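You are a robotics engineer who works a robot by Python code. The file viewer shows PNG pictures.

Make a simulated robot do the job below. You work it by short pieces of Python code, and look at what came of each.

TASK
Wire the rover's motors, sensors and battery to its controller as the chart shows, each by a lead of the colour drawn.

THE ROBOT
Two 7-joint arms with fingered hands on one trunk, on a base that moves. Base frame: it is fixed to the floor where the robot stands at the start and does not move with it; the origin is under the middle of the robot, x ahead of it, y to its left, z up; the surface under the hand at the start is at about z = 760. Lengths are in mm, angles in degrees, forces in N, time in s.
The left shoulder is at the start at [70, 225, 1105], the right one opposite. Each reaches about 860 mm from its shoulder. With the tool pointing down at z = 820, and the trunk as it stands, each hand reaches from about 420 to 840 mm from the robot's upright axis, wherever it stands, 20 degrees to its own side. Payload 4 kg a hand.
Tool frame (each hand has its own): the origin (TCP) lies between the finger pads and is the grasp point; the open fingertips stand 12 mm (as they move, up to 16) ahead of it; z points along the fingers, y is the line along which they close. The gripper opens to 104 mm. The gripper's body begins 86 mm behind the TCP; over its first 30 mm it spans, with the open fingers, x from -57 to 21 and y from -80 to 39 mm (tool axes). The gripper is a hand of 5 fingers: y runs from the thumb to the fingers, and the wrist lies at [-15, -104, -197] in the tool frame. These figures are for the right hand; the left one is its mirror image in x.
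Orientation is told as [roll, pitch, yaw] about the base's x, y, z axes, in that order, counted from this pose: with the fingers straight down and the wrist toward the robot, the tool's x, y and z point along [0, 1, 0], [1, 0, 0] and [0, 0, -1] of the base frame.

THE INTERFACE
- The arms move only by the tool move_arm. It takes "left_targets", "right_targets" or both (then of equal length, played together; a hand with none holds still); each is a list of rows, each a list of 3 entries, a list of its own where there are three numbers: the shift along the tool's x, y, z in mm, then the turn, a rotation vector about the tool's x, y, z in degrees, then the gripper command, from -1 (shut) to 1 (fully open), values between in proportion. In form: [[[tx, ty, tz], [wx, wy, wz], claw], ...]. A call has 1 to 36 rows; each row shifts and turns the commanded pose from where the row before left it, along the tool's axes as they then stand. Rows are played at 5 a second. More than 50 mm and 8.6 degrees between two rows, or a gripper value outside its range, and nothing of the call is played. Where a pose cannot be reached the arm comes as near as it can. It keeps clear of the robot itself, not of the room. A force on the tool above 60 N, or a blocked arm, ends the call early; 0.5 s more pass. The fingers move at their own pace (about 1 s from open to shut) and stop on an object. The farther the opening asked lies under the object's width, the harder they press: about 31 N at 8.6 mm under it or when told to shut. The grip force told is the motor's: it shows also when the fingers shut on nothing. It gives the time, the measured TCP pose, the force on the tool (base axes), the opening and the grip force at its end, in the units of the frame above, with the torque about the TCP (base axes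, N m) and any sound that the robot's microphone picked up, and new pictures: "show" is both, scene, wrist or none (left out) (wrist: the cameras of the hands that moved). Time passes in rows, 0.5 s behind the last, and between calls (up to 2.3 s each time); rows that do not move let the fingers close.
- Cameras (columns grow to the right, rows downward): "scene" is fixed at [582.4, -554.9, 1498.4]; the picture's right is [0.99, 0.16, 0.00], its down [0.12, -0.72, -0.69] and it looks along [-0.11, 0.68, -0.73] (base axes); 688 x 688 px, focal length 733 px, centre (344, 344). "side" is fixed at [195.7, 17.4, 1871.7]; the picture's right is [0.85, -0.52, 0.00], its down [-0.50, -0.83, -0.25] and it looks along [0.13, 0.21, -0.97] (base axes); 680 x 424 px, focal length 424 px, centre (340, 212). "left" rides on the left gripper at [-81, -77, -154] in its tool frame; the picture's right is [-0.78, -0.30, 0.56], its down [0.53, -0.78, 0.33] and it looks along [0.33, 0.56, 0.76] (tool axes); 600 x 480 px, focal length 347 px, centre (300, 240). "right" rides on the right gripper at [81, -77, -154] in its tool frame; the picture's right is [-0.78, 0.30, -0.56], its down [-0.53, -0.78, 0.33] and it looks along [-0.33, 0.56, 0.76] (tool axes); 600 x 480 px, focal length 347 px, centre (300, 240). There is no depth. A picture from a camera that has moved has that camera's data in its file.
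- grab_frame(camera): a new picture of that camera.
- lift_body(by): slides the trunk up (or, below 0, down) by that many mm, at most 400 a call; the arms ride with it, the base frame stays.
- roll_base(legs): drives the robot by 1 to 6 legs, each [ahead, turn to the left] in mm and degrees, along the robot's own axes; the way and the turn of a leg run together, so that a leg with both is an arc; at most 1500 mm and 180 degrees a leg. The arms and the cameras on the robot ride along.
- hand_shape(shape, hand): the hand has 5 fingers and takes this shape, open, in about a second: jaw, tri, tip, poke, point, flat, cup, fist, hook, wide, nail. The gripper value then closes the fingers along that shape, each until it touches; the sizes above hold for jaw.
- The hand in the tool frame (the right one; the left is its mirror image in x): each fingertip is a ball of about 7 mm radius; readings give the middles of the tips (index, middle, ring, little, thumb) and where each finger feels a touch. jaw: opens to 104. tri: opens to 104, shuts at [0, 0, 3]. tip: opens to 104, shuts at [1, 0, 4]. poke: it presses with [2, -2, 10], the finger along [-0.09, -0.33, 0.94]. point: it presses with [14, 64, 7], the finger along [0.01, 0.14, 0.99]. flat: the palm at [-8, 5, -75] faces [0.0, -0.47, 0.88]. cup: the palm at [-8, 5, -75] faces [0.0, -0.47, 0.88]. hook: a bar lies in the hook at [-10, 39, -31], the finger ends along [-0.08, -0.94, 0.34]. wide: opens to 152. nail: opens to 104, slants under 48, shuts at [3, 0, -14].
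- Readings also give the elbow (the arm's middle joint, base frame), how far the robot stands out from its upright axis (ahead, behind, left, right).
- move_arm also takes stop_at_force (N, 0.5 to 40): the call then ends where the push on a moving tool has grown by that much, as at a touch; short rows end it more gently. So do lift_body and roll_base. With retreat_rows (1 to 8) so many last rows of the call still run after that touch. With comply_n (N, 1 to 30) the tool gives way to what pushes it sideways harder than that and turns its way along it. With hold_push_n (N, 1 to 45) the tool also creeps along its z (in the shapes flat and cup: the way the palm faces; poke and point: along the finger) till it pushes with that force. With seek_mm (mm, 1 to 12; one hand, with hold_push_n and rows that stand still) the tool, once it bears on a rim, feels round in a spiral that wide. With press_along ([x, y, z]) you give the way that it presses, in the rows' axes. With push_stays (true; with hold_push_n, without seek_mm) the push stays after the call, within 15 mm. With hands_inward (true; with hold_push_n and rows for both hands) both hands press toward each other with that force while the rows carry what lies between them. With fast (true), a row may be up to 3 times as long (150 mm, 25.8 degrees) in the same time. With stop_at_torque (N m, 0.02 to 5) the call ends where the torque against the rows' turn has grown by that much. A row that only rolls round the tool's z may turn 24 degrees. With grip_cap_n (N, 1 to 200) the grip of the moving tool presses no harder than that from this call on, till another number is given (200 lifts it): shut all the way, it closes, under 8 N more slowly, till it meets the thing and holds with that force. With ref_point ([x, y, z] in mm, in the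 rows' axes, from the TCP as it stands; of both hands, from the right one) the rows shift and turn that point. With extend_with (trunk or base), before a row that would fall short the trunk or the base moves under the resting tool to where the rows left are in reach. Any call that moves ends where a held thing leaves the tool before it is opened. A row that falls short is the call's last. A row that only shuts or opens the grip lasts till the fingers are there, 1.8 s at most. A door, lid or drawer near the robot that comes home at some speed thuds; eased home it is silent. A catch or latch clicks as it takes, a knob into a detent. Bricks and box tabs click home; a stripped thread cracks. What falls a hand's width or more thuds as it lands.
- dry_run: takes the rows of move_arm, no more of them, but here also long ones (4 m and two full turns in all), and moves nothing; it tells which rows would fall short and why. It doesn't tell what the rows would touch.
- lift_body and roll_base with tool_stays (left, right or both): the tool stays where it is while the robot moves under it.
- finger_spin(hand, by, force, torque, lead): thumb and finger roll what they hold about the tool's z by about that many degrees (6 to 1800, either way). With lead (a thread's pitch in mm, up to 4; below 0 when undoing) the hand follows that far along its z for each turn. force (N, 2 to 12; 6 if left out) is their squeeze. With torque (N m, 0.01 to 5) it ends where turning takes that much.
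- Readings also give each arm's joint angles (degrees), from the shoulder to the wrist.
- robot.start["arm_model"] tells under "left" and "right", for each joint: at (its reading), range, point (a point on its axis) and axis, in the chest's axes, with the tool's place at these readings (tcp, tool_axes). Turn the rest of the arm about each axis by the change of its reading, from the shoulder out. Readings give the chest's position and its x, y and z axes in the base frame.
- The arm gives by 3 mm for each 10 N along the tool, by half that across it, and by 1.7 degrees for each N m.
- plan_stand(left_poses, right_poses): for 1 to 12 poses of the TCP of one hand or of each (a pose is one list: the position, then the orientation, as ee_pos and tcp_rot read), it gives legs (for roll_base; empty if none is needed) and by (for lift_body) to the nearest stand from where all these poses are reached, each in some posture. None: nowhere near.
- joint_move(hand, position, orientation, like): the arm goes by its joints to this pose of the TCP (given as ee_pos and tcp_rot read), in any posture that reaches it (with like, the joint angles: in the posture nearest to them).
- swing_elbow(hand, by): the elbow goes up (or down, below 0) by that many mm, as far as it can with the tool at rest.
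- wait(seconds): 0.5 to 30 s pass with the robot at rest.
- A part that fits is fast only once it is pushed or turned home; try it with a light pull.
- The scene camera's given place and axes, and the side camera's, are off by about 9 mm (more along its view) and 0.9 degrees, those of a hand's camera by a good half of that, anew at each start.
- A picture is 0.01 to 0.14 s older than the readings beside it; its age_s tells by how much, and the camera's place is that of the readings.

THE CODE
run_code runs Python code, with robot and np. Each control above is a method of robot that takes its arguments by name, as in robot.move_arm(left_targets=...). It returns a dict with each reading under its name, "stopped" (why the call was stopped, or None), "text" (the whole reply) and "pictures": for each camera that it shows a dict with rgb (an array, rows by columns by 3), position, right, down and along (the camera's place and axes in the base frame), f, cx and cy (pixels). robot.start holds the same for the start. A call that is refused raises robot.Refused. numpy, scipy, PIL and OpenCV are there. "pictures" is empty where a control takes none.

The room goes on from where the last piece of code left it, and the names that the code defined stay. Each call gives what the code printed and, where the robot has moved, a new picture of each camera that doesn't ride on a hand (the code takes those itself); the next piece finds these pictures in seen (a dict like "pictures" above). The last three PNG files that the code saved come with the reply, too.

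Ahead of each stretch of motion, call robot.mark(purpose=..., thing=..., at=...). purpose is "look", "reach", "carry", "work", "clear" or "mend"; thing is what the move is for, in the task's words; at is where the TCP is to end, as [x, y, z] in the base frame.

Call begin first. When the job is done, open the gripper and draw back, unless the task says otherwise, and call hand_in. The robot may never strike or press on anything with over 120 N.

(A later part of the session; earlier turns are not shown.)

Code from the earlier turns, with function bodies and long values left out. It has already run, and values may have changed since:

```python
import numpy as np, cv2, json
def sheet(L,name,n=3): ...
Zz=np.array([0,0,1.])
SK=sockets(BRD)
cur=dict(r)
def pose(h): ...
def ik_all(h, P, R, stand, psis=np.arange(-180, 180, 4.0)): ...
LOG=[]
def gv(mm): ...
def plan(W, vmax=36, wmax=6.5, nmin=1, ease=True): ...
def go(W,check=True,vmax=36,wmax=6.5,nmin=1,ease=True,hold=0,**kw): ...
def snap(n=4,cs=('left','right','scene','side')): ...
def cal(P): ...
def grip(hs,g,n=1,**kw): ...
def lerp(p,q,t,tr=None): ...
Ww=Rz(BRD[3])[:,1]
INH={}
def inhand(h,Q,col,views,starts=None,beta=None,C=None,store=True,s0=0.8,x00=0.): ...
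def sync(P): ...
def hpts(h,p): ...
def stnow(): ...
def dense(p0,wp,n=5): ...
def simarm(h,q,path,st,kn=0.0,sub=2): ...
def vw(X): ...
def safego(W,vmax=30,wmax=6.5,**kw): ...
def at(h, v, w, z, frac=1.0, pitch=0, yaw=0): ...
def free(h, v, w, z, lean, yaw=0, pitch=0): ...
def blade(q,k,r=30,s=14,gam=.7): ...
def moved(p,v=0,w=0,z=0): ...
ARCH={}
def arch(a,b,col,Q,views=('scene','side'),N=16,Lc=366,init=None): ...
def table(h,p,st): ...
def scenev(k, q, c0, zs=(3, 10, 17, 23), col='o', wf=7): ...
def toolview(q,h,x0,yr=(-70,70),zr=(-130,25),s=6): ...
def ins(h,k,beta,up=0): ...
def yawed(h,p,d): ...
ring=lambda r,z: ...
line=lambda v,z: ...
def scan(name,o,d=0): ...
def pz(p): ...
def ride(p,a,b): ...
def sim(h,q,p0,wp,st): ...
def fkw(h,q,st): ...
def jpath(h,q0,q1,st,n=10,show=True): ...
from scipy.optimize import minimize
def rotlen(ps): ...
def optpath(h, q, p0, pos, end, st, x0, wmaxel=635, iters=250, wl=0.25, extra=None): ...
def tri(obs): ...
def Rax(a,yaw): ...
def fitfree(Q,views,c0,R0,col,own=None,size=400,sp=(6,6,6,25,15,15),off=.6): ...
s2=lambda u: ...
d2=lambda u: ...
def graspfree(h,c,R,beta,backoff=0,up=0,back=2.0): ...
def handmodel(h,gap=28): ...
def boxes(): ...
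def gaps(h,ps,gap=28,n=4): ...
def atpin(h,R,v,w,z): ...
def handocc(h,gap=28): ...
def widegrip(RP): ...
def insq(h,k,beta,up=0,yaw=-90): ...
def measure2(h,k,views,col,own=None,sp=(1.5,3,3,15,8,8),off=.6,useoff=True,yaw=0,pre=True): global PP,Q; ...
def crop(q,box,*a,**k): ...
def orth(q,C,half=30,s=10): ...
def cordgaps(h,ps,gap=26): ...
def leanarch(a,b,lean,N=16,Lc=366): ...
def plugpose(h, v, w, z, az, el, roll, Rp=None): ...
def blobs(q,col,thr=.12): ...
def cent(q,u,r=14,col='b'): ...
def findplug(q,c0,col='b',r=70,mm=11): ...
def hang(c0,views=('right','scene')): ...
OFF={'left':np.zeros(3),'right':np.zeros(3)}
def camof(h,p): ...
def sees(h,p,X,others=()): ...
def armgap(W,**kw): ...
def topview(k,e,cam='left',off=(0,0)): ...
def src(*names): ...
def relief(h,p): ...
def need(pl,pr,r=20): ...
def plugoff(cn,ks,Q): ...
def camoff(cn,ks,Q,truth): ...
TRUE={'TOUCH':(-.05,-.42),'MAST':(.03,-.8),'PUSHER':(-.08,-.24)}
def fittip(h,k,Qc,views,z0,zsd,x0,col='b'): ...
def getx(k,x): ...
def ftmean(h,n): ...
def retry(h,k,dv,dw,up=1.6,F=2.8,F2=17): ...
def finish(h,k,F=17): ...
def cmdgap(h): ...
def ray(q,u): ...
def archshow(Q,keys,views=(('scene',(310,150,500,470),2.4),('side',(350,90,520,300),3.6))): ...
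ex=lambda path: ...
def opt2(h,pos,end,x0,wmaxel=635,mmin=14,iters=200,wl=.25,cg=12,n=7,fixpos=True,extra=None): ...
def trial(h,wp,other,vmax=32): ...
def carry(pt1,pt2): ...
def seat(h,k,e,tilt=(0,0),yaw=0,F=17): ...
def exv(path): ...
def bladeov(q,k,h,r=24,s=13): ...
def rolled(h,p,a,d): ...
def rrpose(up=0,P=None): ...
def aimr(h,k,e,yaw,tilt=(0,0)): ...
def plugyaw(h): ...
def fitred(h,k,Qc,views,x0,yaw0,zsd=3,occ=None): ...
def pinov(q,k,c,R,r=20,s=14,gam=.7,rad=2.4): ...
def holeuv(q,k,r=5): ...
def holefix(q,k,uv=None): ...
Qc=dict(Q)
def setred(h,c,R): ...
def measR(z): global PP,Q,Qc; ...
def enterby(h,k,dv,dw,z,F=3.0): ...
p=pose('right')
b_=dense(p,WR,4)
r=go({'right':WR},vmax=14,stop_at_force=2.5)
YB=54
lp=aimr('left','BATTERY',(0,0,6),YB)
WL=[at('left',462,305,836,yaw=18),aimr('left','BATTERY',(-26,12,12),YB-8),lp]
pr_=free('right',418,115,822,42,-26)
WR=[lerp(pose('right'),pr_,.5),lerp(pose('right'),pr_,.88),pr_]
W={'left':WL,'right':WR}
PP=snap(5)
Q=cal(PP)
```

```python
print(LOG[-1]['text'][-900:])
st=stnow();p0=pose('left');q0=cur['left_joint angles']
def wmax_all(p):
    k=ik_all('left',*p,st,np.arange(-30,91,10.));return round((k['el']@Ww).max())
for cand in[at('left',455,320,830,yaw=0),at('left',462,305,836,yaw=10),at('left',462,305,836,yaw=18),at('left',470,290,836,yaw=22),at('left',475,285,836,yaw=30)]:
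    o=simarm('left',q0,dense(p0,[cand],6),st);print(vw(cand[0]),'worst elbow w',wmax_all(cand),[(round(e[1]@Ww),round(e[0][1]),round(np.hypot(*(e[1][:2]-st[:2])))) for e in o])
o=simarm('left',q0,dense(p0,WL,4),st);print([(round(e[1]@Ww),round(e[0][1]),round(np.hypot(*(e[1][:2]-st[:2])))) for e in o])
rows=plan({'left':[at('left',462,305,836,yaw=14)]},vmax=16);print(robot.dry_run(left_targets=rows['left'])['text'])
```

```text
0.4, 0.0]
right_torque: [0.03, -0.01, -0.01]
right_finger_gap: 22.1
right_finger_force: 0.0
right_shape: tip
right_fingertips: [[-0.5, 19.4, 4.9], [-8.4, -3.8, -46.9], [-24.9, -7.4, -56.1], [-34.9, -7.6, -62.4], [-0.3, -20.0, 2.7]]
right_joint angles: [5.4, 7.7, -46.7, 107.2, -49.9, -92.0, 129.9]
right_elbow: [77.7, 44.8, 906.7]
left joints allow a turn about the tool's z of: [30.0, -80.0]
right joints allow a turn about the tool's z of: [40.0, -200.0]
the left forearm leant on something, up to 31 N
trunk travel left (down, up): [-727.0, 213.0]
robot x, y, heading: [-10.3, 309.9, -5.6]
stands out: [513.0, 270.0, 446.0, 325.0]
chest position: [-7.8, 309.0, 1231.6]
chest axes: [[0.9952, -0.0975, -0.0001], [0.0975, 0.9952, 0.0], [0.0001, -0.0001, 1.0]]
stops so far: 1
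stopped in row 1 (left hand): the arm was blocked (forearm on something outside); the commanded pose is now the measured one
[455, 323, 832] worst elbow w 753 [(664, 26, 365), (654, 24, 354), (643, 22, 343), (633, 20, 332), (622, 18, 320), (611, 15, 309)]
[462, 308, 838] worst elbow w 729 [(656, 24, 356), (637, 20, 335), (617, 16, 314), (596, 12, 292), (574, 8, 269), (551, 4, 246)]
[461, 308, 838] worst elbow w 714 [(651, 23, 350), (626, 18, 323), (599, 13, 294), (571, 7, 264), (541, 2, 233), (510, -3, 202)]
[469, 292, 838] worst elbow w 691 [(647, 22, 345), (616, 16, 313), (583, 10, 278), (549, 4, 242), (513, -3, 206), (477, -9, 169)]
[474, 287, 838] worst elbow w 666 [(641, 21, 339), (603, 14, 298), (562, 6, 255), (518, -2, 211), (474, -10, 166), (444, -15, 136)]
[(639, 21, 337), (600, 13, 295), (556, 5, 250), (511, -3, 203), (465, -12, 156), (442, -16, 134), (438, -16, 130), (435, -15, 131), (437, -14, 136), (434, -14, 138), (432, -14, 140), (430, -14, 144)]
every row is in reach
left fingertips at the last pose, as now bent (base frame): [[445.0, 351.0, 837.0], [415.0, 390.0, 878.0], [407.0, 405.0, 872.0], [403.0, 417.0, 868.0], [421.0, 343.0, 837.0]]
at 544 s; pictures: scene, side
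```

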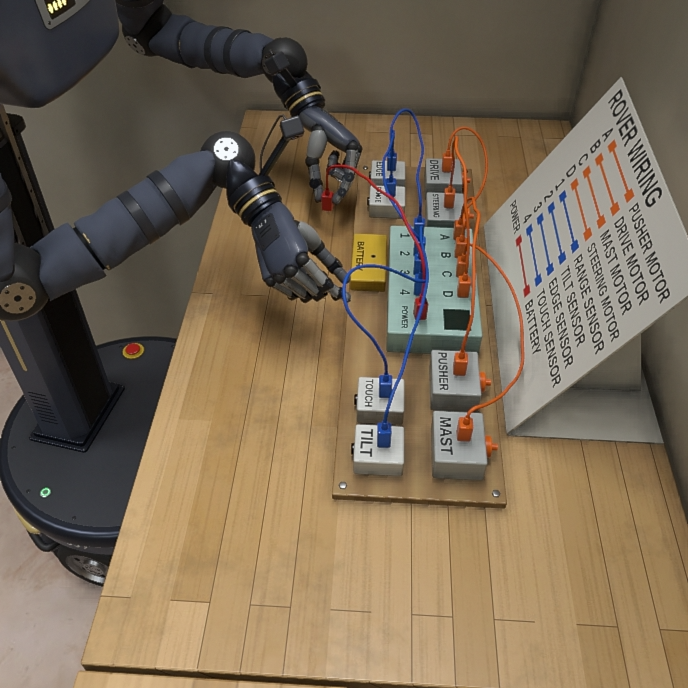

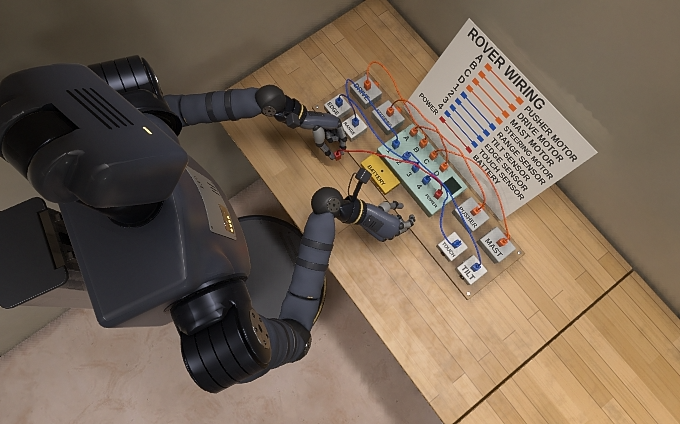

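```python
def evalp(wp,n=5):
    o=simarm('left',q0,dense(p0,wp,n),st,sub=1);return o,np.array([e[1]@Ww for e in o]),np.array([np.hypot(*(e[1][:2]-st[:2])) for e in o])
for cand in[at('left',480,265,836,yaw=-10),at('left',480,265,836,yaw=0),at('left',500,255,836,yaw=-10),at('left',490,230,840,yaw=-10)]:
    o,w_,r_=evalp([cand],8);print(vw(cand[0]),'worst',wmax_all(cand),w_.round(),r_.round(),o[-1][0].round(),cordgaps('left',[cand],13)['s3-EDGE'])
def mk(x): return [free('left',470+x[6],290+x[7],850+x[8],*x[:3]),free('left',495+x[9],258+x[10],845+x[11],*x[3:6]),lp]
def cost(x):
    wp=mk(x);o,w_,r_=evalp(wp,4);path=dense(p0,wp,4)
    c=max(305-r_.min(),0)+2*max(w_[0]-672,0)+max(w_[1:].max()-665,0)+3*max(12-min(e[2] for e in o),0)+.2*rotlen([p0]+wp)+.1*np.abs(x[6:]).sum()
    c+=2*max(0,10-min(cordgaps('left',path[1::2],13).values()))+3*max(0,12-gaps('left',path[:-2:2],13,1)[0][1])
    return c
x0=np.r_[40,-10,0,40,20,-20,np.zeros(6)]
res=minimize(cost,x0,method='Nelder-Mead',options=dict(maxfev=500,initial_simplex=np.vstack([x0,x0+np.eye(12)*20])))
o,w_,r_=evalp(mk(res.x),6);print(res.fun,res.x.round(),w_.round(),r_.round(),o[-1][0].round(),rotlen([p0]+mk(res.x)))
```

```text
[480, 268, 838] worst 715 [664. 654. 645. 635. 625. 616. 606. 596.] [367. 359. 351. 344. 337. 330. 323. 317.] [ -2.  16. -20. 114.  29. -56.  38.] 2
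[480, 268, 838] worst 706 [660. 646. 632. 618. 604. 589. 575. 561.] [362. 349. 336. 322. 309. 296. 283. 270.] [ -7.   8. -17. 117.  15. -56.  44.] 9
[500, 258, 838] worst 702 [663. 652. 640. 629. 618. 607. 596. 585.] [366. 358. 350. 342. 335. 328. 322. 316.] [  1.  14. -20. 110.  29. -56.  37.] -6
[490, 233, 842] worst 684 [660. 647. 633. 619. 605. 592. 578. 564.] [363. 352. 342. 331. 322. 312. 304. 295.] [  1.  11. -22. 111.  24. -57.  39.] -7
31.047598114551874 [ 62. -21. -39.  47.  46. -30.  -0.   6.  14.  -0.  -2.  -0.] [673. 669. 662. 653. 642. 630. 639. 637. 621. 595. 563. 527. 529. 531.
 531. 531. 530. 529.] [380. 382. 383. 381. 378. 374. 378. 375. 364. 346. 326. 309. 308. 307.
 305. 303. 301. 298.] [ 13.   8. -54. 103. -36. -91. 128.] 144.68278712691833
at 544 s; pictures: none, as the robot has not moved
```

```python
S1=at('left',472,276,834,yaw=-6);S2=at('left',488,264,833,yaw=14);S3=at('left',502,258,832,yaw=32)
for nm,p_ in(('S1',S1),('S2',S2),('S3',S3)):
    k=ik_all('left',*p_,st,np.arange(0,91,15.));print(nm,[(int(a),round(e@Ww),round(np.hypot(*c_[:2]))) for a,e,c_ in zip(k['psi'],k['el'],k['elc'])],cordgaps('left',[p_],13)['s3-EDGE'],gaps('left',[p_],13,2))
o,w_,r_=evalp([S1],6);print(w_.round(),r_.round())
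W={'left':[S1],'right':[lerp(pose('right'),pr_,1.0)]};print(armgap(W,vmax=20));print(robot.dry_run(**{h+'_targets':v for h,v in plan(W,vmax=20).items()})['text'][:200])
```

```text
S1 [(0, 528, 233), (15, 590, 301), (30, 643, 365), (45, 685, 422), (60, 712, 469), (75, 722, 504), (90, 715, 527)] 13 [('bat', 34), ('relief RANGE', 45)]
S2 [(0, 538, 242), (15, 592, 307), (30, 636, 368), (45, 666, 421), (60, 681, 464), (75, 680, 495), (90, 662, 514)] 16 [('bat', 32), ('ctl', 42)]
S3 [(0, 529, 241), (15, 574, 303), (30, 607, 361), (45, 627, 411), (60, 633, 451), (75, 623, 479), (90, 599, 494)] 21 [('bat', 31), ('ctl', 33)]
[661. 647. 634. 620. 607. 594.] [363. 351. 339. 328. 316. 305.]
[127, 144, 150, 152, 156, 160, 161, 157, 154, 152, 152]
every row is in reach
left fingertips at the last pose, as now bent (base frame): [[458.0, 319.0, 835.0], [444.0, 365.0, 876.0], [442.0, 383.0, 870.0], [442.0, 395.0, 866.0], [433.0, 320.0, 835.0]]
ri
at 544 s; pictures: scene, side
```

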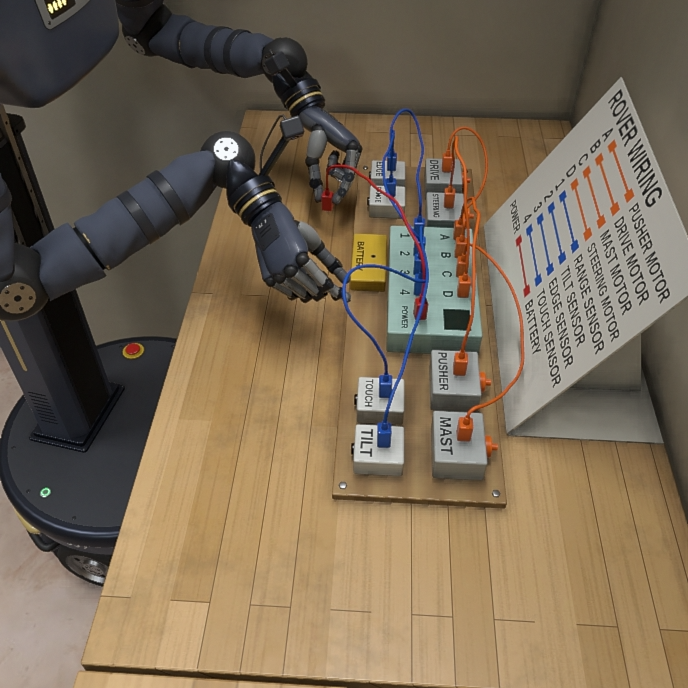

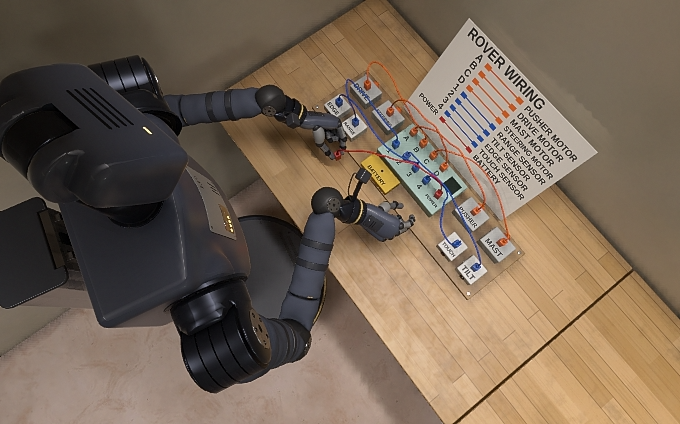

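```python
S1=at('left',472,276,834,yaw=-8)
W={'left':[S1],'right':[pr_]}
robot.mark(purpose='carry',thing='red lead plug to the battery',at=lp[0].tolist())
r=go(W,vmax=20);print(vw(np.array(cur['left_elbow'])))
p0=pose('left');q0=cur['left_joint angles'];o,w_,r_=evalp([S2],5);print(w_.round(),r_.round())
```

```text
t 547.6 stopped None {"left joints allow a turn about the tool's z of": [40.0, -50.0], "right joints allow a turn about the tool's z of": [120.0, -320.0], 'robot x, y, heading': [-10.3, 309.9, -5.6], 'chest position': [-7.7, 309.1, 1232.0], 'stops so far': 1}
  left [445.0, 321.6, 836.5] [-40.2, 0.3, -2.4] F [-0.4, 0.2, 0.0] gap 12.1 12.9 q [-5, 16, -18, 116, 27, -55, 39] el [83, 610, 910] {'left_touch': [[-0.8, 7.8, 4.2], None, None, None, [0.1, -7.8, 2.8]]}
  right [406.2, 152.5, 823.9] [42.3, 0.2, -20.7] F [-0.7, -0.5, 0.4] gap 22.1 0.1 q [8, 52, -52, 121, -3, -39, 107] el [58, -173, 1017] {}
[140, 599, 910]
[584. 566. 547. 526. 505.] [294. 273. 251. 228. 205.]
at 548 s; pictures: scene, side
```

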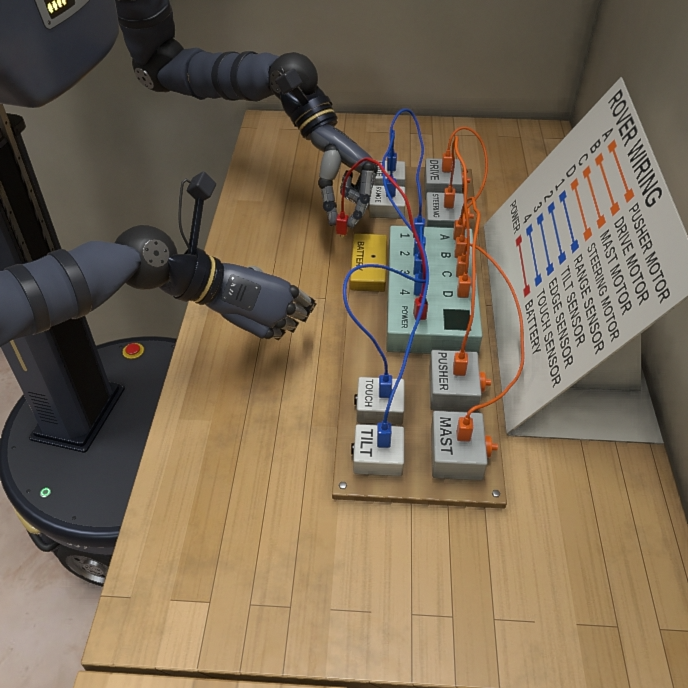

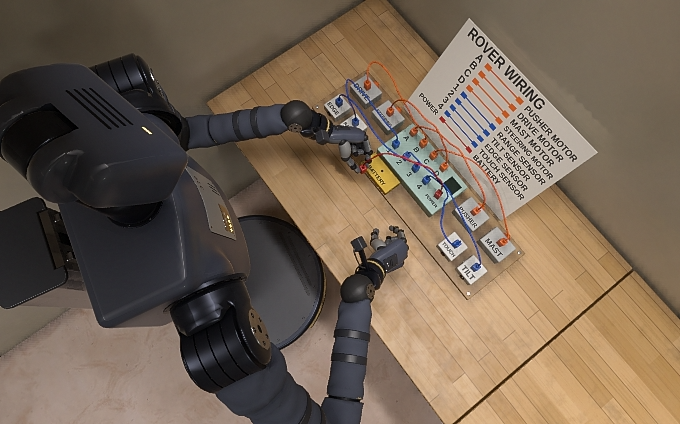

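```python
out=[]
for pos in[(488,250,838),(495,235,840),(480,230,838),(500,250,840),(490,215,840)]:
    for yw in(0,6,12,18,24):
        for pt in(0,-8,-16,-24):
            for ln in(40,48):
                p_=free('left',*pos,ln,yw,pt);wm=wmax_all(p_)
                if wm>672: continue
                o,w_,r_=evalp([p_],5)
                if r_.min()<275: continue
                out.append((round(rotlen([p0,p_,lp])+.15*(np.linalg.norm(p_[0]-p0[0])+np.linalg.norm(lp[0]-p_[0]))),pos,ln,yw,pt,wm,round(r_.min()),round(w_.max()),cordgaps('left',[p_],13)['s3-EDGE']))
out.sort();print(*out[:10],sep='\n');print(rotlen([p0,lp]))
```

```text
(95, (495, 235, 840), 40, 0, -24, 670, 286, 584, -14)
(97, (480, 230, 838), 40, 0, -24, 668, 276, 584, -2)
61.830176891069385
at 548 s; pictures: none, as the robot has not moved
```

```python
Sx=free('left',481,233,838,40,0,-24);o,w_,r_=evalp([Sx],5);print(wmax_all(Sx),w_.round(),r_.round(),armgap({'left':[Sx]},vmax=16))
r=go({'left':[Sx]},vmax=16,wmax=5);print(vw(np.array(cur['left_elbow'])))
assert r['stopped'] is None
WL=[aimr('left','BATTERY',(-22,-4,14),YB-18),lp];b_=dense(pose('left'),WL,5);print(gaps('left',b_,13),cordgaps('left',b_,13),armgap({'left':WL},vmax=14,wmax=5),max(wmax_all(p_) for p_ in b_))
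```

```text
671 [584. 569. 555. 540. 526.] [304. 295. 288. 283. 279.] [146, 138, 130, 122, 117, 115]
t 549.4 stopped None {"left joints allow a turn about the tool's z of": [210.0, -120.0], 'robot x, y, heading': [-10.3, 309.9, -5.6], 'chest position': [-7.6, 309.2, 1231.5], 'stops so far': 1}
  left [459.7, 279.7, 841.4] [-40.1, 24.1, 5.1] F [0.1, -0.6, 0.0] gap 12.1 12.6 q [11, 12, -26, 108, 28, -77, 63] el [168, 582, 919] {'left_touch': [[-1.5, 7.5, 3.9], None, None, None, [0.5, -7.9, 3.0]]}
  right [406.3, 152.5, 824.0] [42.2, 0.1, -20.7] F [0.3, -0.1, -0.1] gap 22.1 0.0 q [8, 52, -52, 121, -3, -39, 107] el [58, -173, 1017] {}
[221, 564, 919]
[('ctl', 17), ('bat', 24), ('plug s1', 43), ('plug s2', 48)] {'C-MAST': 130, 's4-TOUCH': 111, 'B-DRIVE': 115, 'A-PUSHER': 107, 'D-STEERING': 102, 's3-EDGE': 0, 's2-TILT': 58} [116, 116, 116, 116, 117, 118, 119, 115, 105, 100, 99, 86, 77, 73] 668
at 549 s; pictures: scene, side
```

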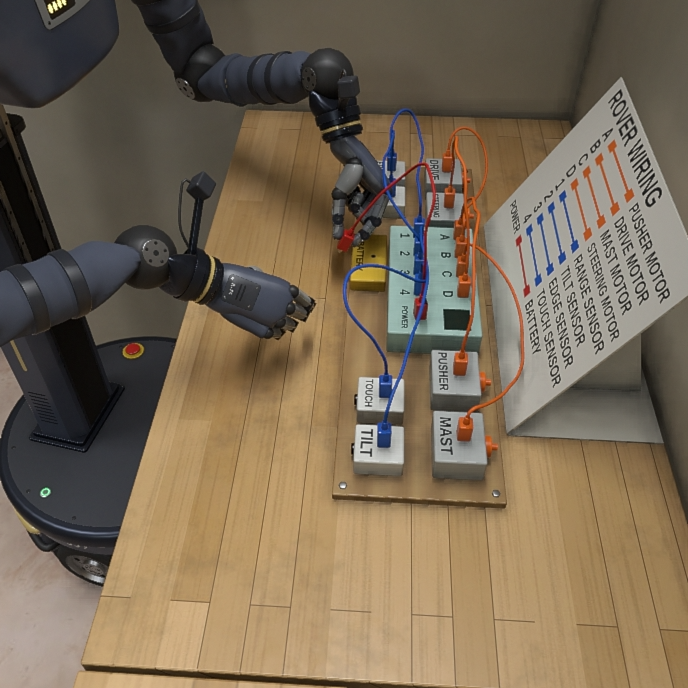

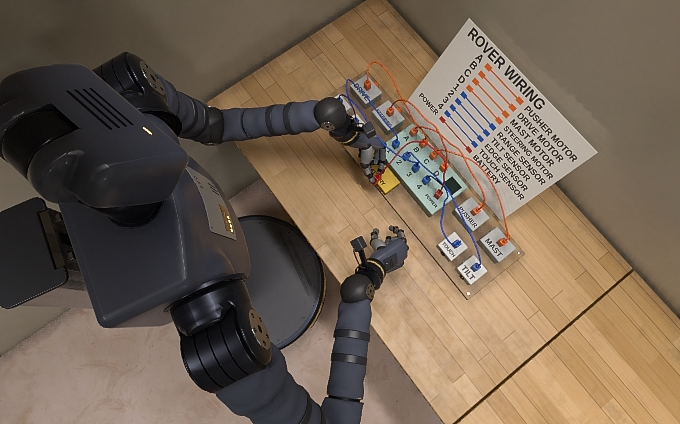

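```python
HOLEB=snap(3,('right','scene'))
r=go({'left':WL},vmax=14,wmax=5,hold=2);print(vw(np.array(cur['left_elbow'])))
PP=snap(5);sync(PP);Q=cal(PP)
sheet([crop(Q['scene'],(260,120,480,340),2.8),crop(Q['side'],(300,90,480,250),3.6),crop(Q['left'],(0,0,600,480),1.1),crop(Q['right'],(0,0,600,480),1.1)],'a.png',2)
sheet([blade(Q['right'],'BATTERY',r=20,s=14),blade(Q['scene'],'BATTERY',r=20,s=14)],'b.png',2)
```

```text
t 552.6 stopped None {"left joints allow a turn about the tool's z of": [360.0, -20.0], 'robot x, y, heading': [-10.3, 309.9, -5.6], 'chest position': [-7.8, 309.0, 1231.6], 'stops so far': 1}
  left [493.3, 296.7, 827.4] [-40.6, 0.5, 59.7] F [0.3, -0.1, -0.4] gap 12.1 12.3 q [8, 3, -48, 102, -41, -87, 124] el [143, 523, 906] {'left_mean force': [0.2, 0.68, -0.16], 'left_touch': [[-0.5, 8.2, 3.6], None, None, None, [-2.0, -8.2, 2.9]]}
  right [406.1, 152.4, 823.9] [42.3, 0.2, -20.7] F [0.2, -0.3, -0.1] gap 22.1 0.0 q [8, 52, -52, 121, -3, -39, 107] el [58, -173, 1017] {'right_mean force': [0.12, 0.07, -0.38]}
[191, 507, 906]
at 553 s; pictures: scene, side, a.png, b.png
```

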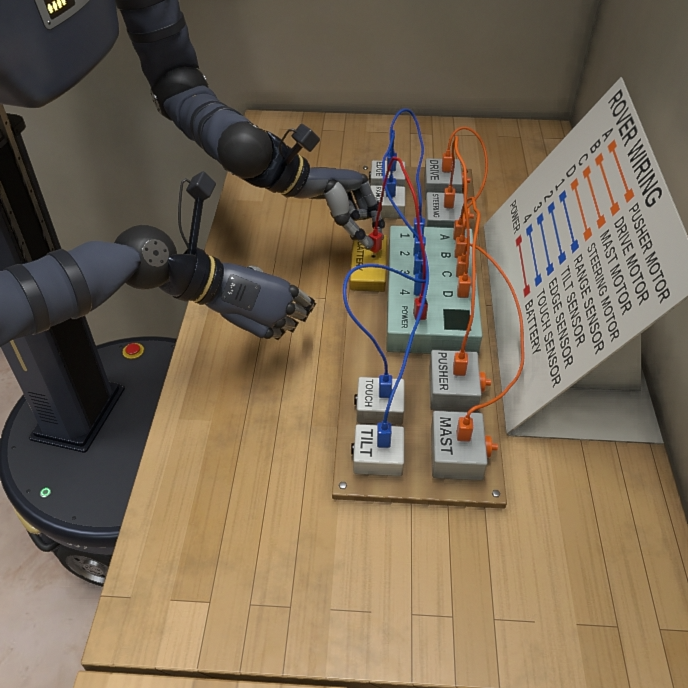

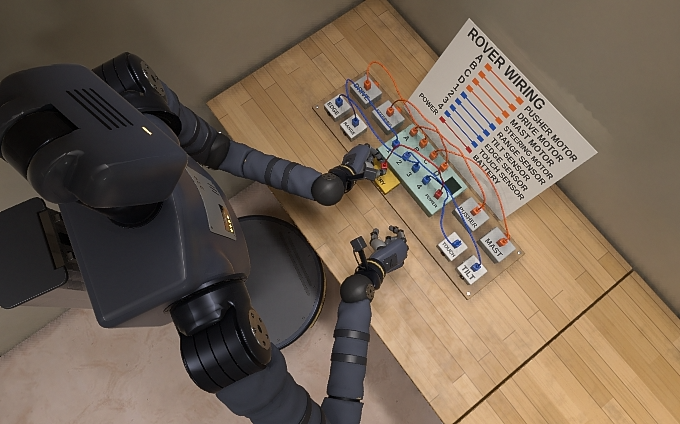

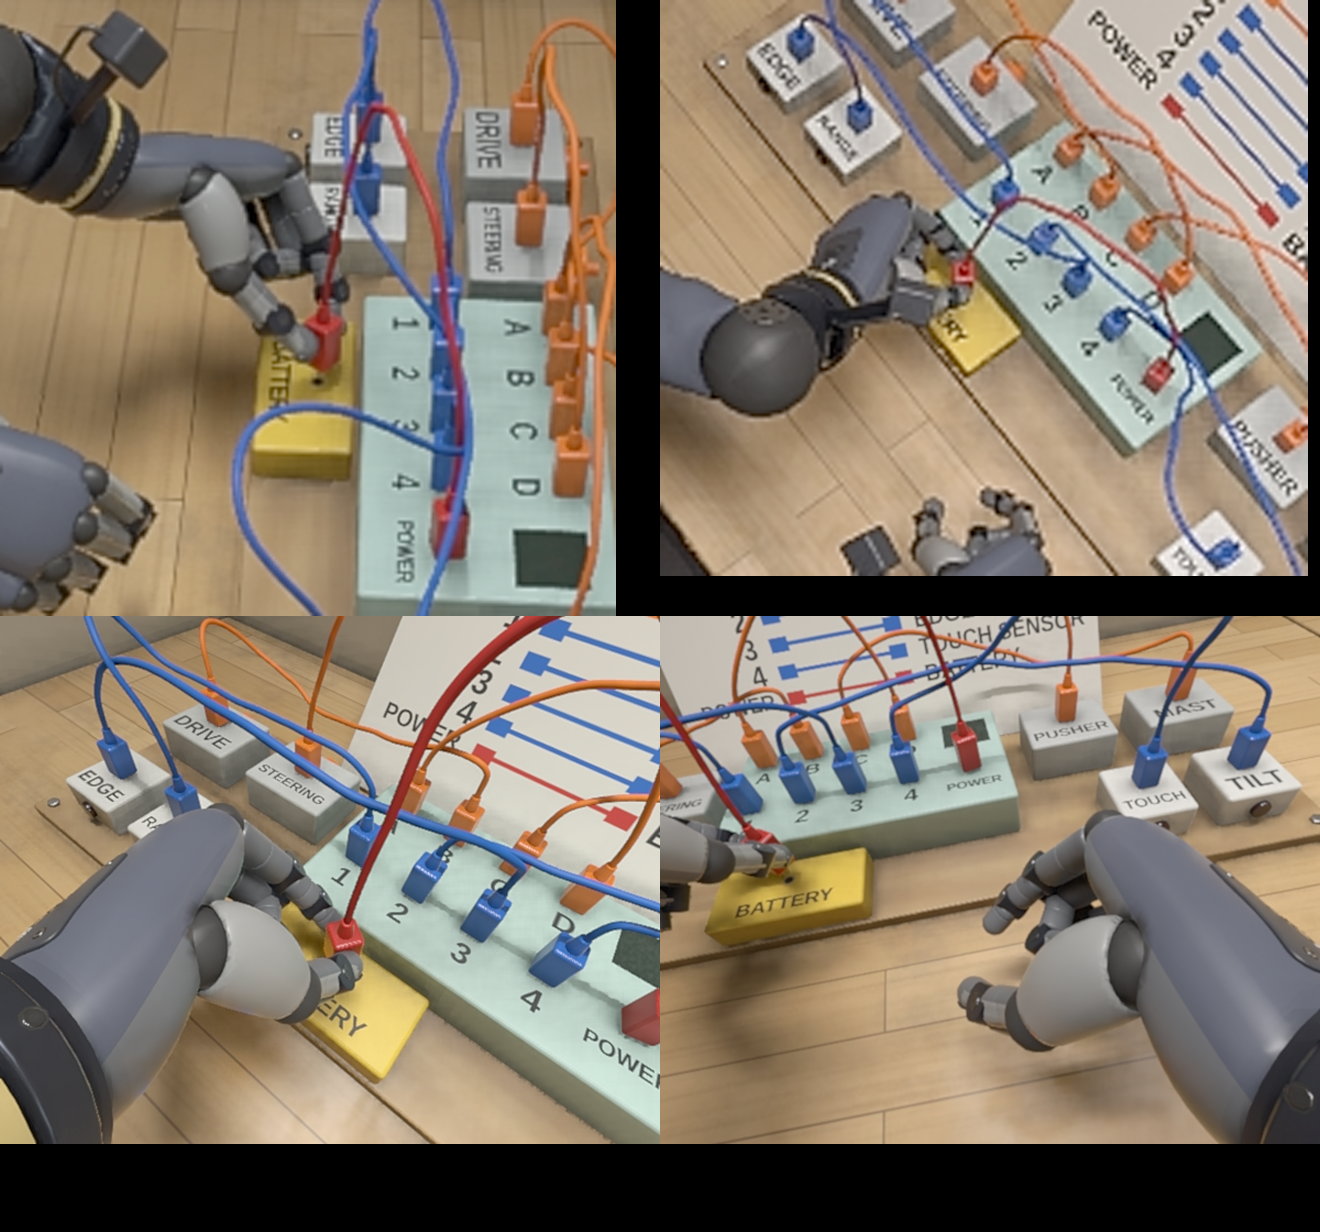

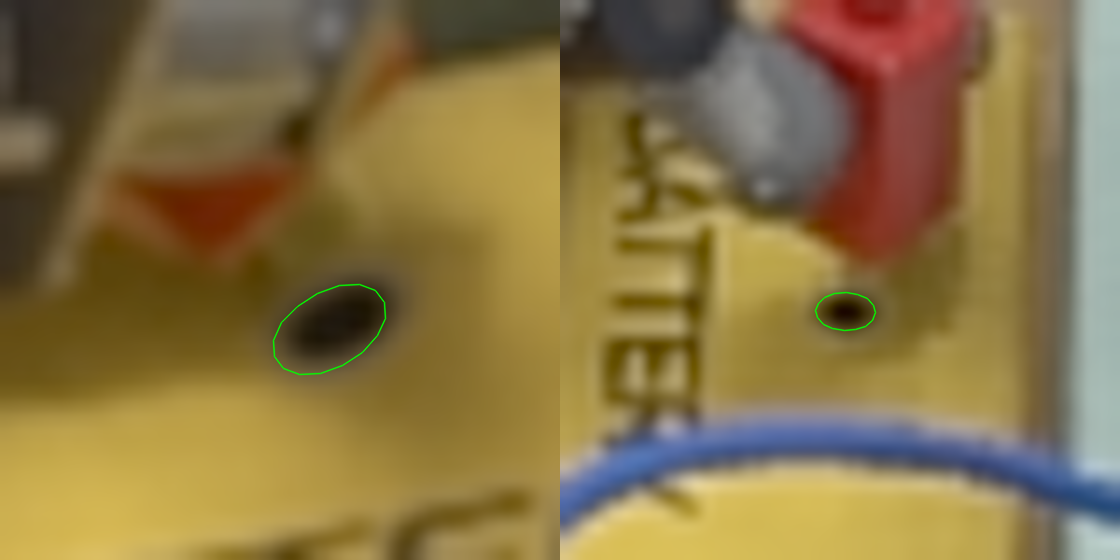

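```python
TRUE.update({'s1':(-.3,0)})
YP=plugyaw('left');print(YP)
def measB(z,uvs=None):
    global Qc
    Qc=dict(Q);d=camoff('left',['s1','s2','s3','s4'],Q,TRUE);Qc['left']=dict(Q['left']);Qc['left']['position']=Q['left']['position']-d
    uvs=uvs or {c_:holeuv(Q[c_],'BATTERY',r_) for c_,r_ in(('right',6),('scene',3))};print(uvs)
    for c_ in uvs: Qc[c_]=holefix(Q[c_],'BATTERY',uvs[c_])
    x,L,(c,R)=fitred('left','BATTERY',Qc,['left','scene','right'],np.array([0,0,z,0,0,0.]),YP)
    x1,L1,_=fitred('left','BATTERY',Qc,['left','scene'],np.array([0,0,z,0,0,0.]),YP)
    sheet(L+[pinov(Qc['right'],'BATTERY',c,R,r=16),pinov(Qc['scene'],'BATTERY',c,R,r=16),blade(Qc['right'],'BATTERY',r=16,s=14)],'a.png',3);return x,c,R,uvs
x,c,R,UVB=measB(6);PB0=PP
```

```text
54.24237017628796
left offset [-0.82  0.47  0.64] [0.09 0.03 0.1 ]
{'right': array([116.70767034, 239.67135863]), 'scene': array([373.6660594 , 256.26559567])}
hole offset px [ 0.18 -0.81] mm [ 0.48 -0.27  0.37]
hole offset px [0.32 0.04] mm [ 0.48 -0.01 -0.04]
['left', 'scene', 'right'] tip [ 0.94 -1.45  4.38] tilt,yaw [-1.6 -1.   1.5] infl 0.49 sd [0.3 0.3 0.2 0.5 0.5 0.8 0.2] centre [ 1.6  -1.04 27.87]
['left', 'scene'] tip [ 1.44 -1.33  4.29] tilt,yaw [-0.4 -1.2  0.2] infl 0.54 sd [0.3 0.4 0.3 0.7 0.7 1.  0.1] centre [ 1.62 -0.83 27.79]
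at 553 s; pictures: a.png
```

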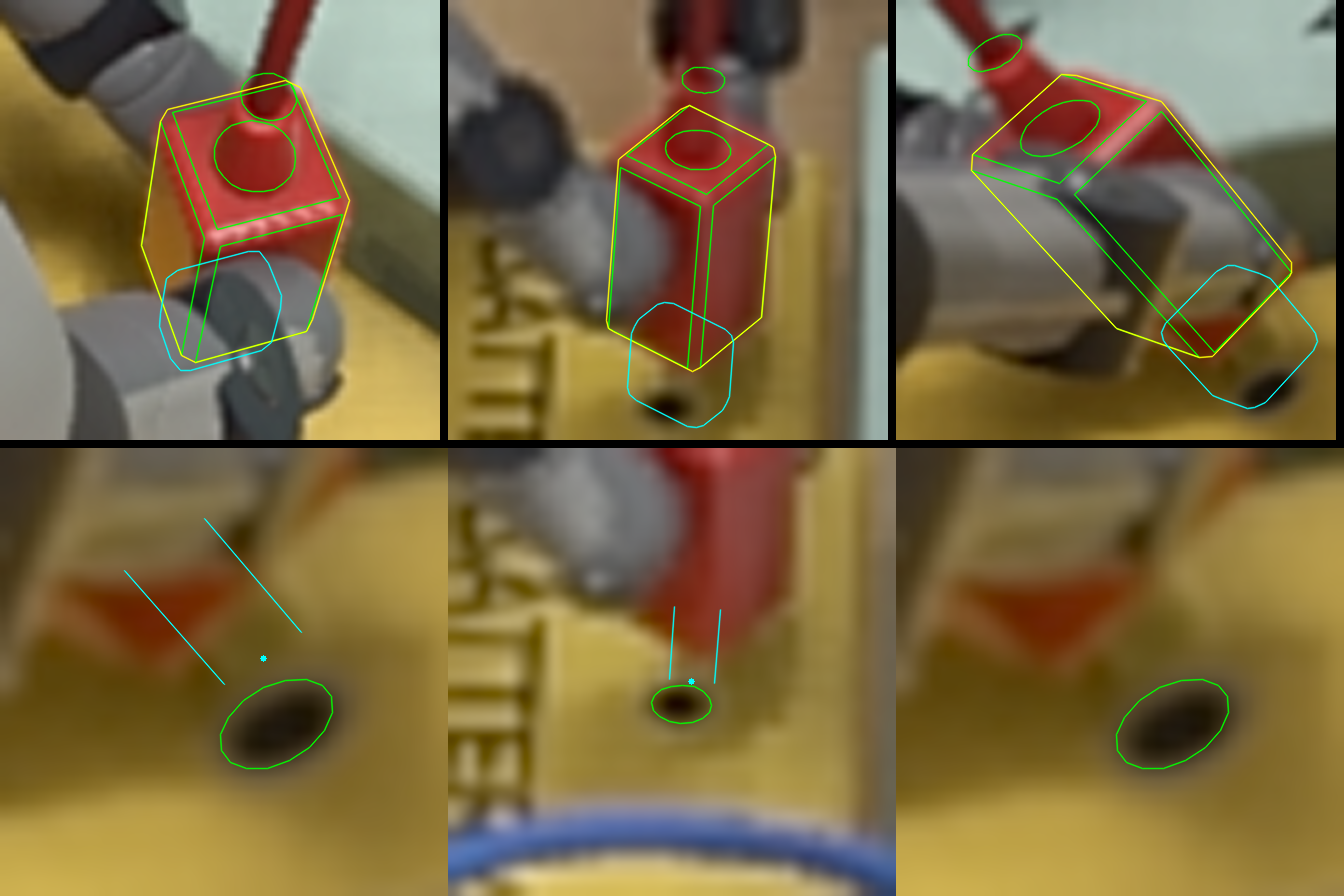

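```python
sync(PP);setred('left',c,R);YP=plugyaw('left')
r=go({'left':[aimr('left','BATTERY',(-0.05,0,2.2),YP)]},vmax=4,wmax=2,stop_at_force=2.5,hold=3)
PP=snap(5);sync(PP);Q=cal(PP)
def imshift(A,B,box):
    g=lambda p:cv2.cvtColor(p['rgb'].astype(np.uint8),cv2.COLOR_RGB2GRAY).astype(np.float32)[box[1]:box[3],box[0]:box[2]]
    Wm=np.eye(2,3,dtype=np.float32);cc_,Wm=cv2.findTransformECC(g(A),g(B),Wm,cv2.MOTION_TRANSLATION);print('shift',round(cc_,3),Wm[:,2].round(2));return Wm[:,2]
uvs={'right':UVB['right']+imshift(PB0['right'],PP['right'],(55,250,200,300)),'scene':UVB['scene']}
x,c,R,_=measB(2.2,uvs)
```

```text
t 553.6 stopped None {"left joints allow a turn about the tool's z of": [360.0, -30.0], 'robot x, y, heading': [-10.3, 309.9, -5.6], 'chest position': [-7.8, 308.9, 1231.5], 'stops so far': 1}
  left [491.0, 297.6, 825.1] [-41.1, -1.2, 59.8] F [0.0, 0.1, -0.1] gap 12.1 13.4 q [8, 4, -48, 102, -43, -86, 124] el [140, 526, 908] {'left_mean force': [-0.2, -0.01, -0.57], 'left_touch': [[-1.2, 8.1, 3.9], None, None, None, [-1.0, -7.8, 3.2]]}
  right [406.1, 152.3, 823.9] [42.3, 0.2, -20.7] F [-0.6, -0.1, 0.1] gap 22.1 0.1 q [8, 52, -52, 121, -3, -39, 107] el [58, -173, 1017] {'right_mean force': [-0.13, -0.07, -0.31]}
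shift 0.995 [-0.19  0.09]
left offset [-0.08  0.42 -1.18] [0.09 0.03 0.1 ]
{'right': array([116.51306147, 239.76420877]), 'scene': array([373.6660594 , 256.26559567])}
hole offset px [ 0.16 -0.67] mm [ 0.39 -0.23  0.3 ]
hole offset px [0.32 0.04] mm [ 0.48 -0.01 -0.04]
['left', 'scene', 'right'] tip [-0.16  0.06  1.97] tilt,yaw [-0.3  0.1  0.8] infl 0.58 sd [0.3 0.3 0.2 0.4 0.5 0.8 0.2] centre [-0.04  0.04 25.47]
['left', 'scene'] tip [0.27 1.17 1.16] tilt,yaw [ 1.   0.5 -1. ] infl 0.78 sd [0.5 0.4 0.3 0.8 0.7 1.1 0.2] centre [-0.14  0.97 24.66]
at 554 s; pictures: scene, side, a.png
```

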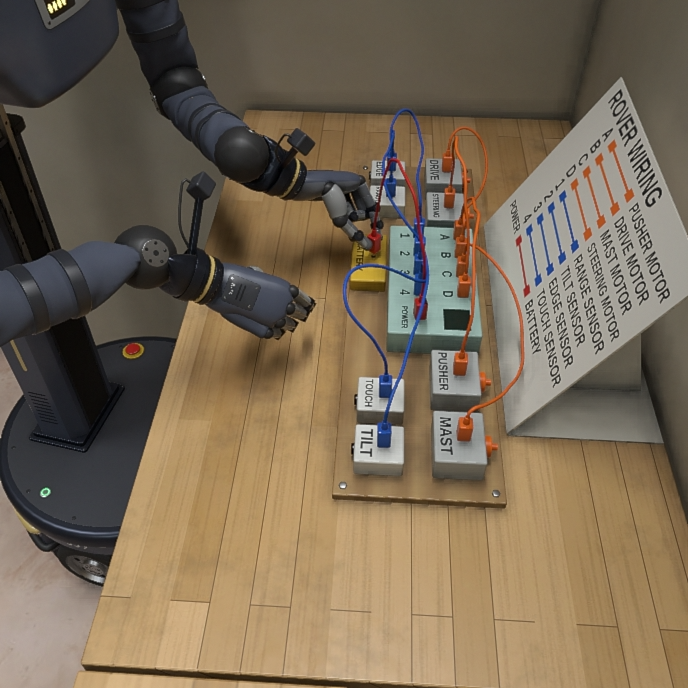

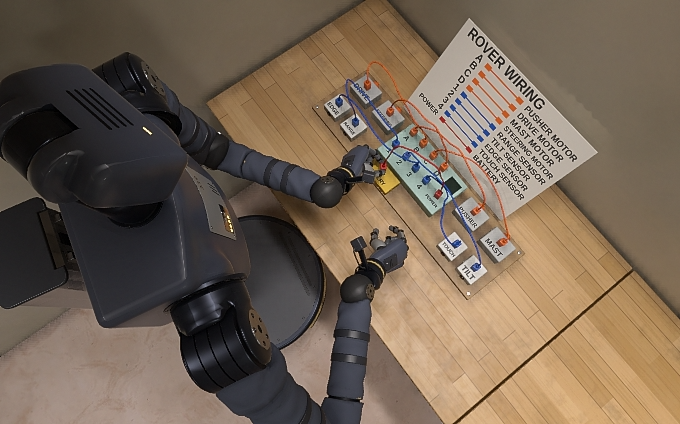

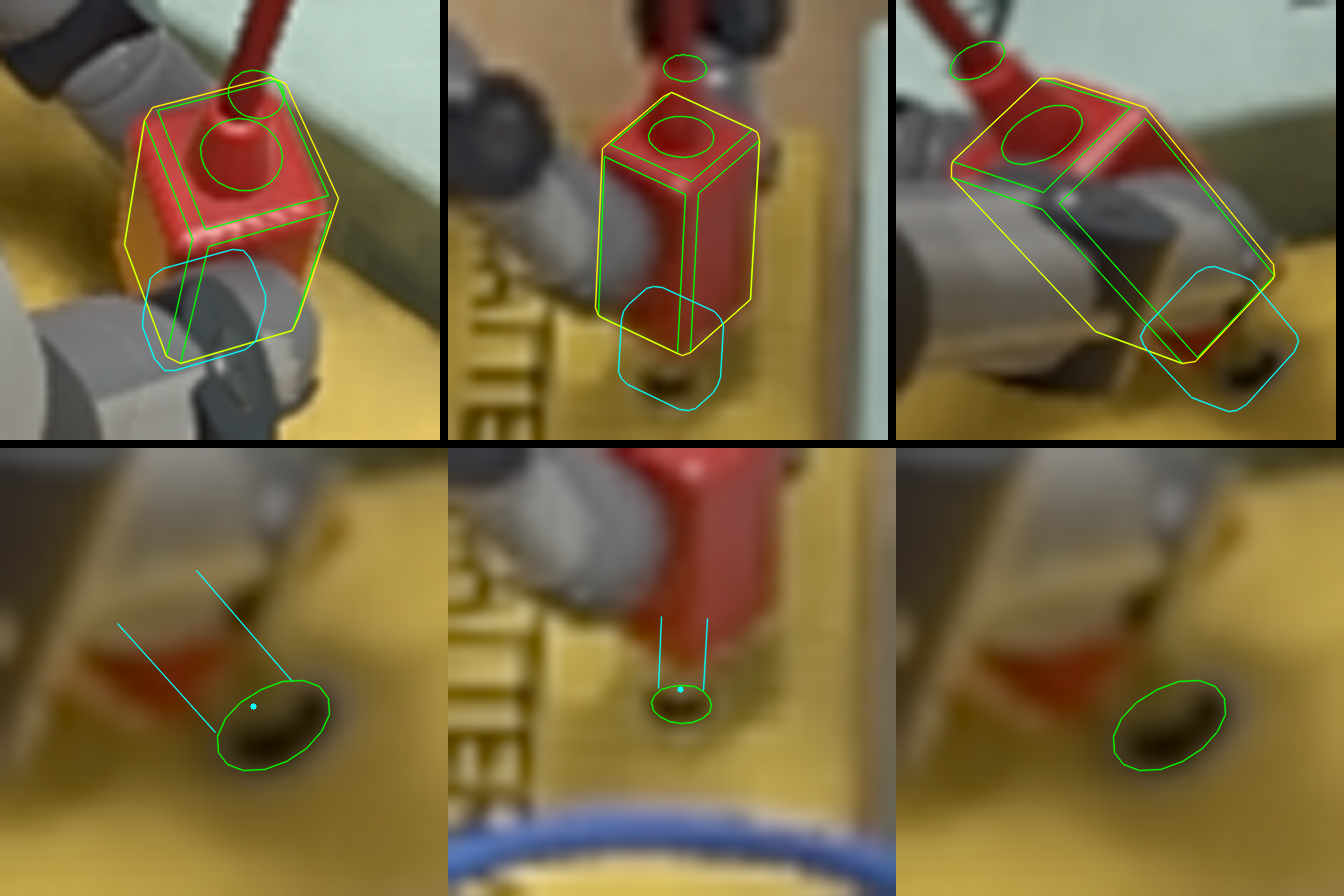

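```python
r=enterby('left','BATTERY',0.1,-0.25,1.8)
Q=cal(snap(3));sheet([blade(Q['right'],'BATTERY',r=16,s=16),blade(Q['scene'],'BATTERY',r=16,s=16)],'a.png',2)
```

```text
t 555.5 stopped stopped in row 6 (left hand): the force on the tool changed by as much as was asked; the commanded pose now lies on the row's line, as far along as the tool got {"left joints allow a turn about the tool's z of": [360.0, -20.0], 'robot x, y, heading': [-10.3, 309.9, -5.6], 'chest position': [-7.9, 309.0, 1231.5], 'stops so far': 1, 'stopped in row 6 (left hand)': "the force on the tool changed by as much as was asked; the commanded pose now lies on the row's line, as far along as the tool got"}
  left [490.6, 297.9, 820.0] [-41.2, -1.0, 59.7] F [1.1, 1.0, 1.1] gap 12.1 13.0 q [8, 4, -48, 101, -43, -86, 125] el [138, 524, 905] {'left_touch': [[-1.0, 8.4, 4.5], None, None, None, [-0.8, -7.0, 2.5]]}
  right [406.1, 152.5, 823.9] [42.3, 0.2, -20.7] F [0.0, -0.2, 0.0] gap 22.1 0.0 q [8, 52, -52, 121, -3, -39, 107] el [58, -173, 1017] {}
entered 2.4 shift [ 0.24  0.42 -4.24]
at 556 s; pictures: scene, side, a.png
```

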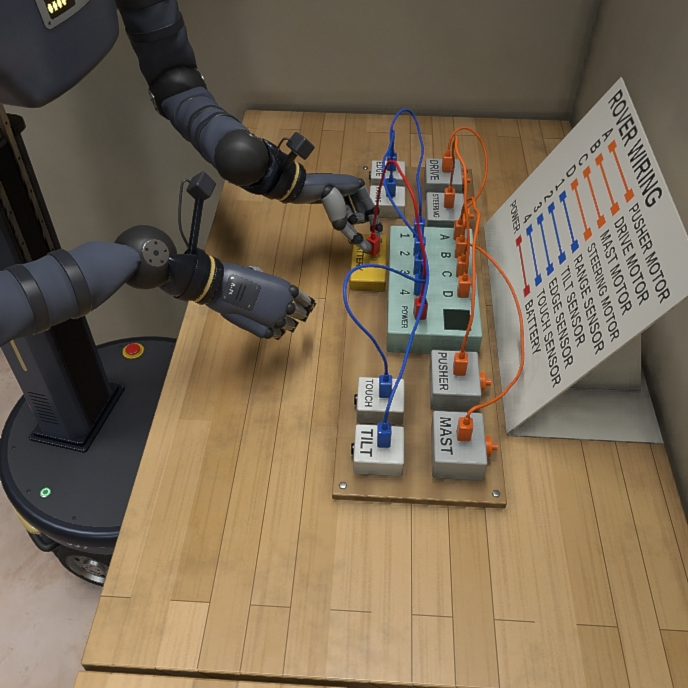

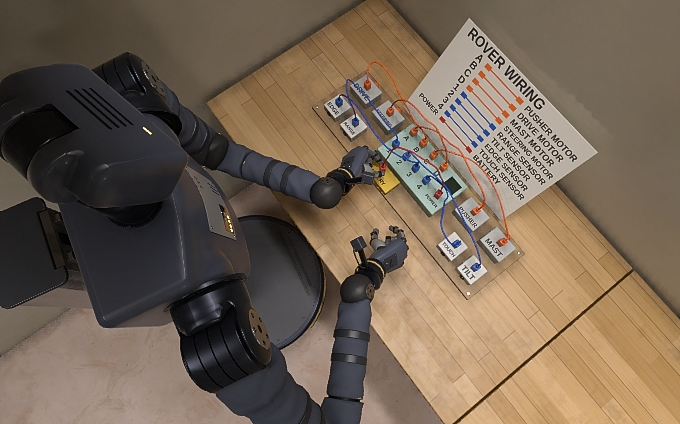

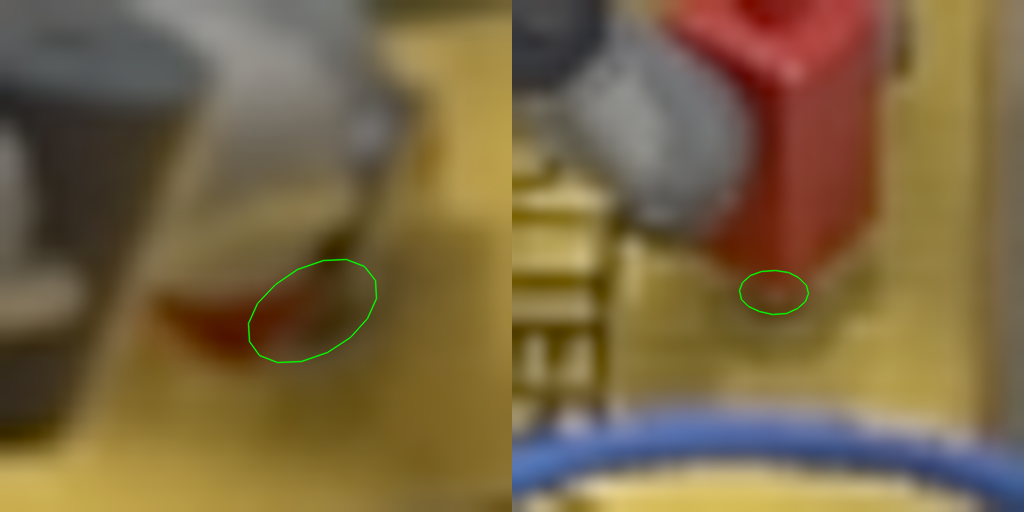

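```python
ok=finish('left','BATTERY');print(ok)
Q=cal(snap(3));sheet([blade(Q['right'],'BATTERY',r=26,s=10),blade(Q['scene'],'BATTERY',r=26,s=10),crop(Q['left'],(0,0,600,480),1.0)],'a.png',3)
```

```text
left home: heard snap F [0.7, 1.1, 17.4] grip 23.6 sank 8.0 z 811.3 None rot [-42.1, -1.4, 59.6]
left pull: force [1.7, -2.0, -4.4] [1.91, 0.05, 0.41] rose 4.0 None None
True
at 559 s; pictures: scene, side, a.png
```

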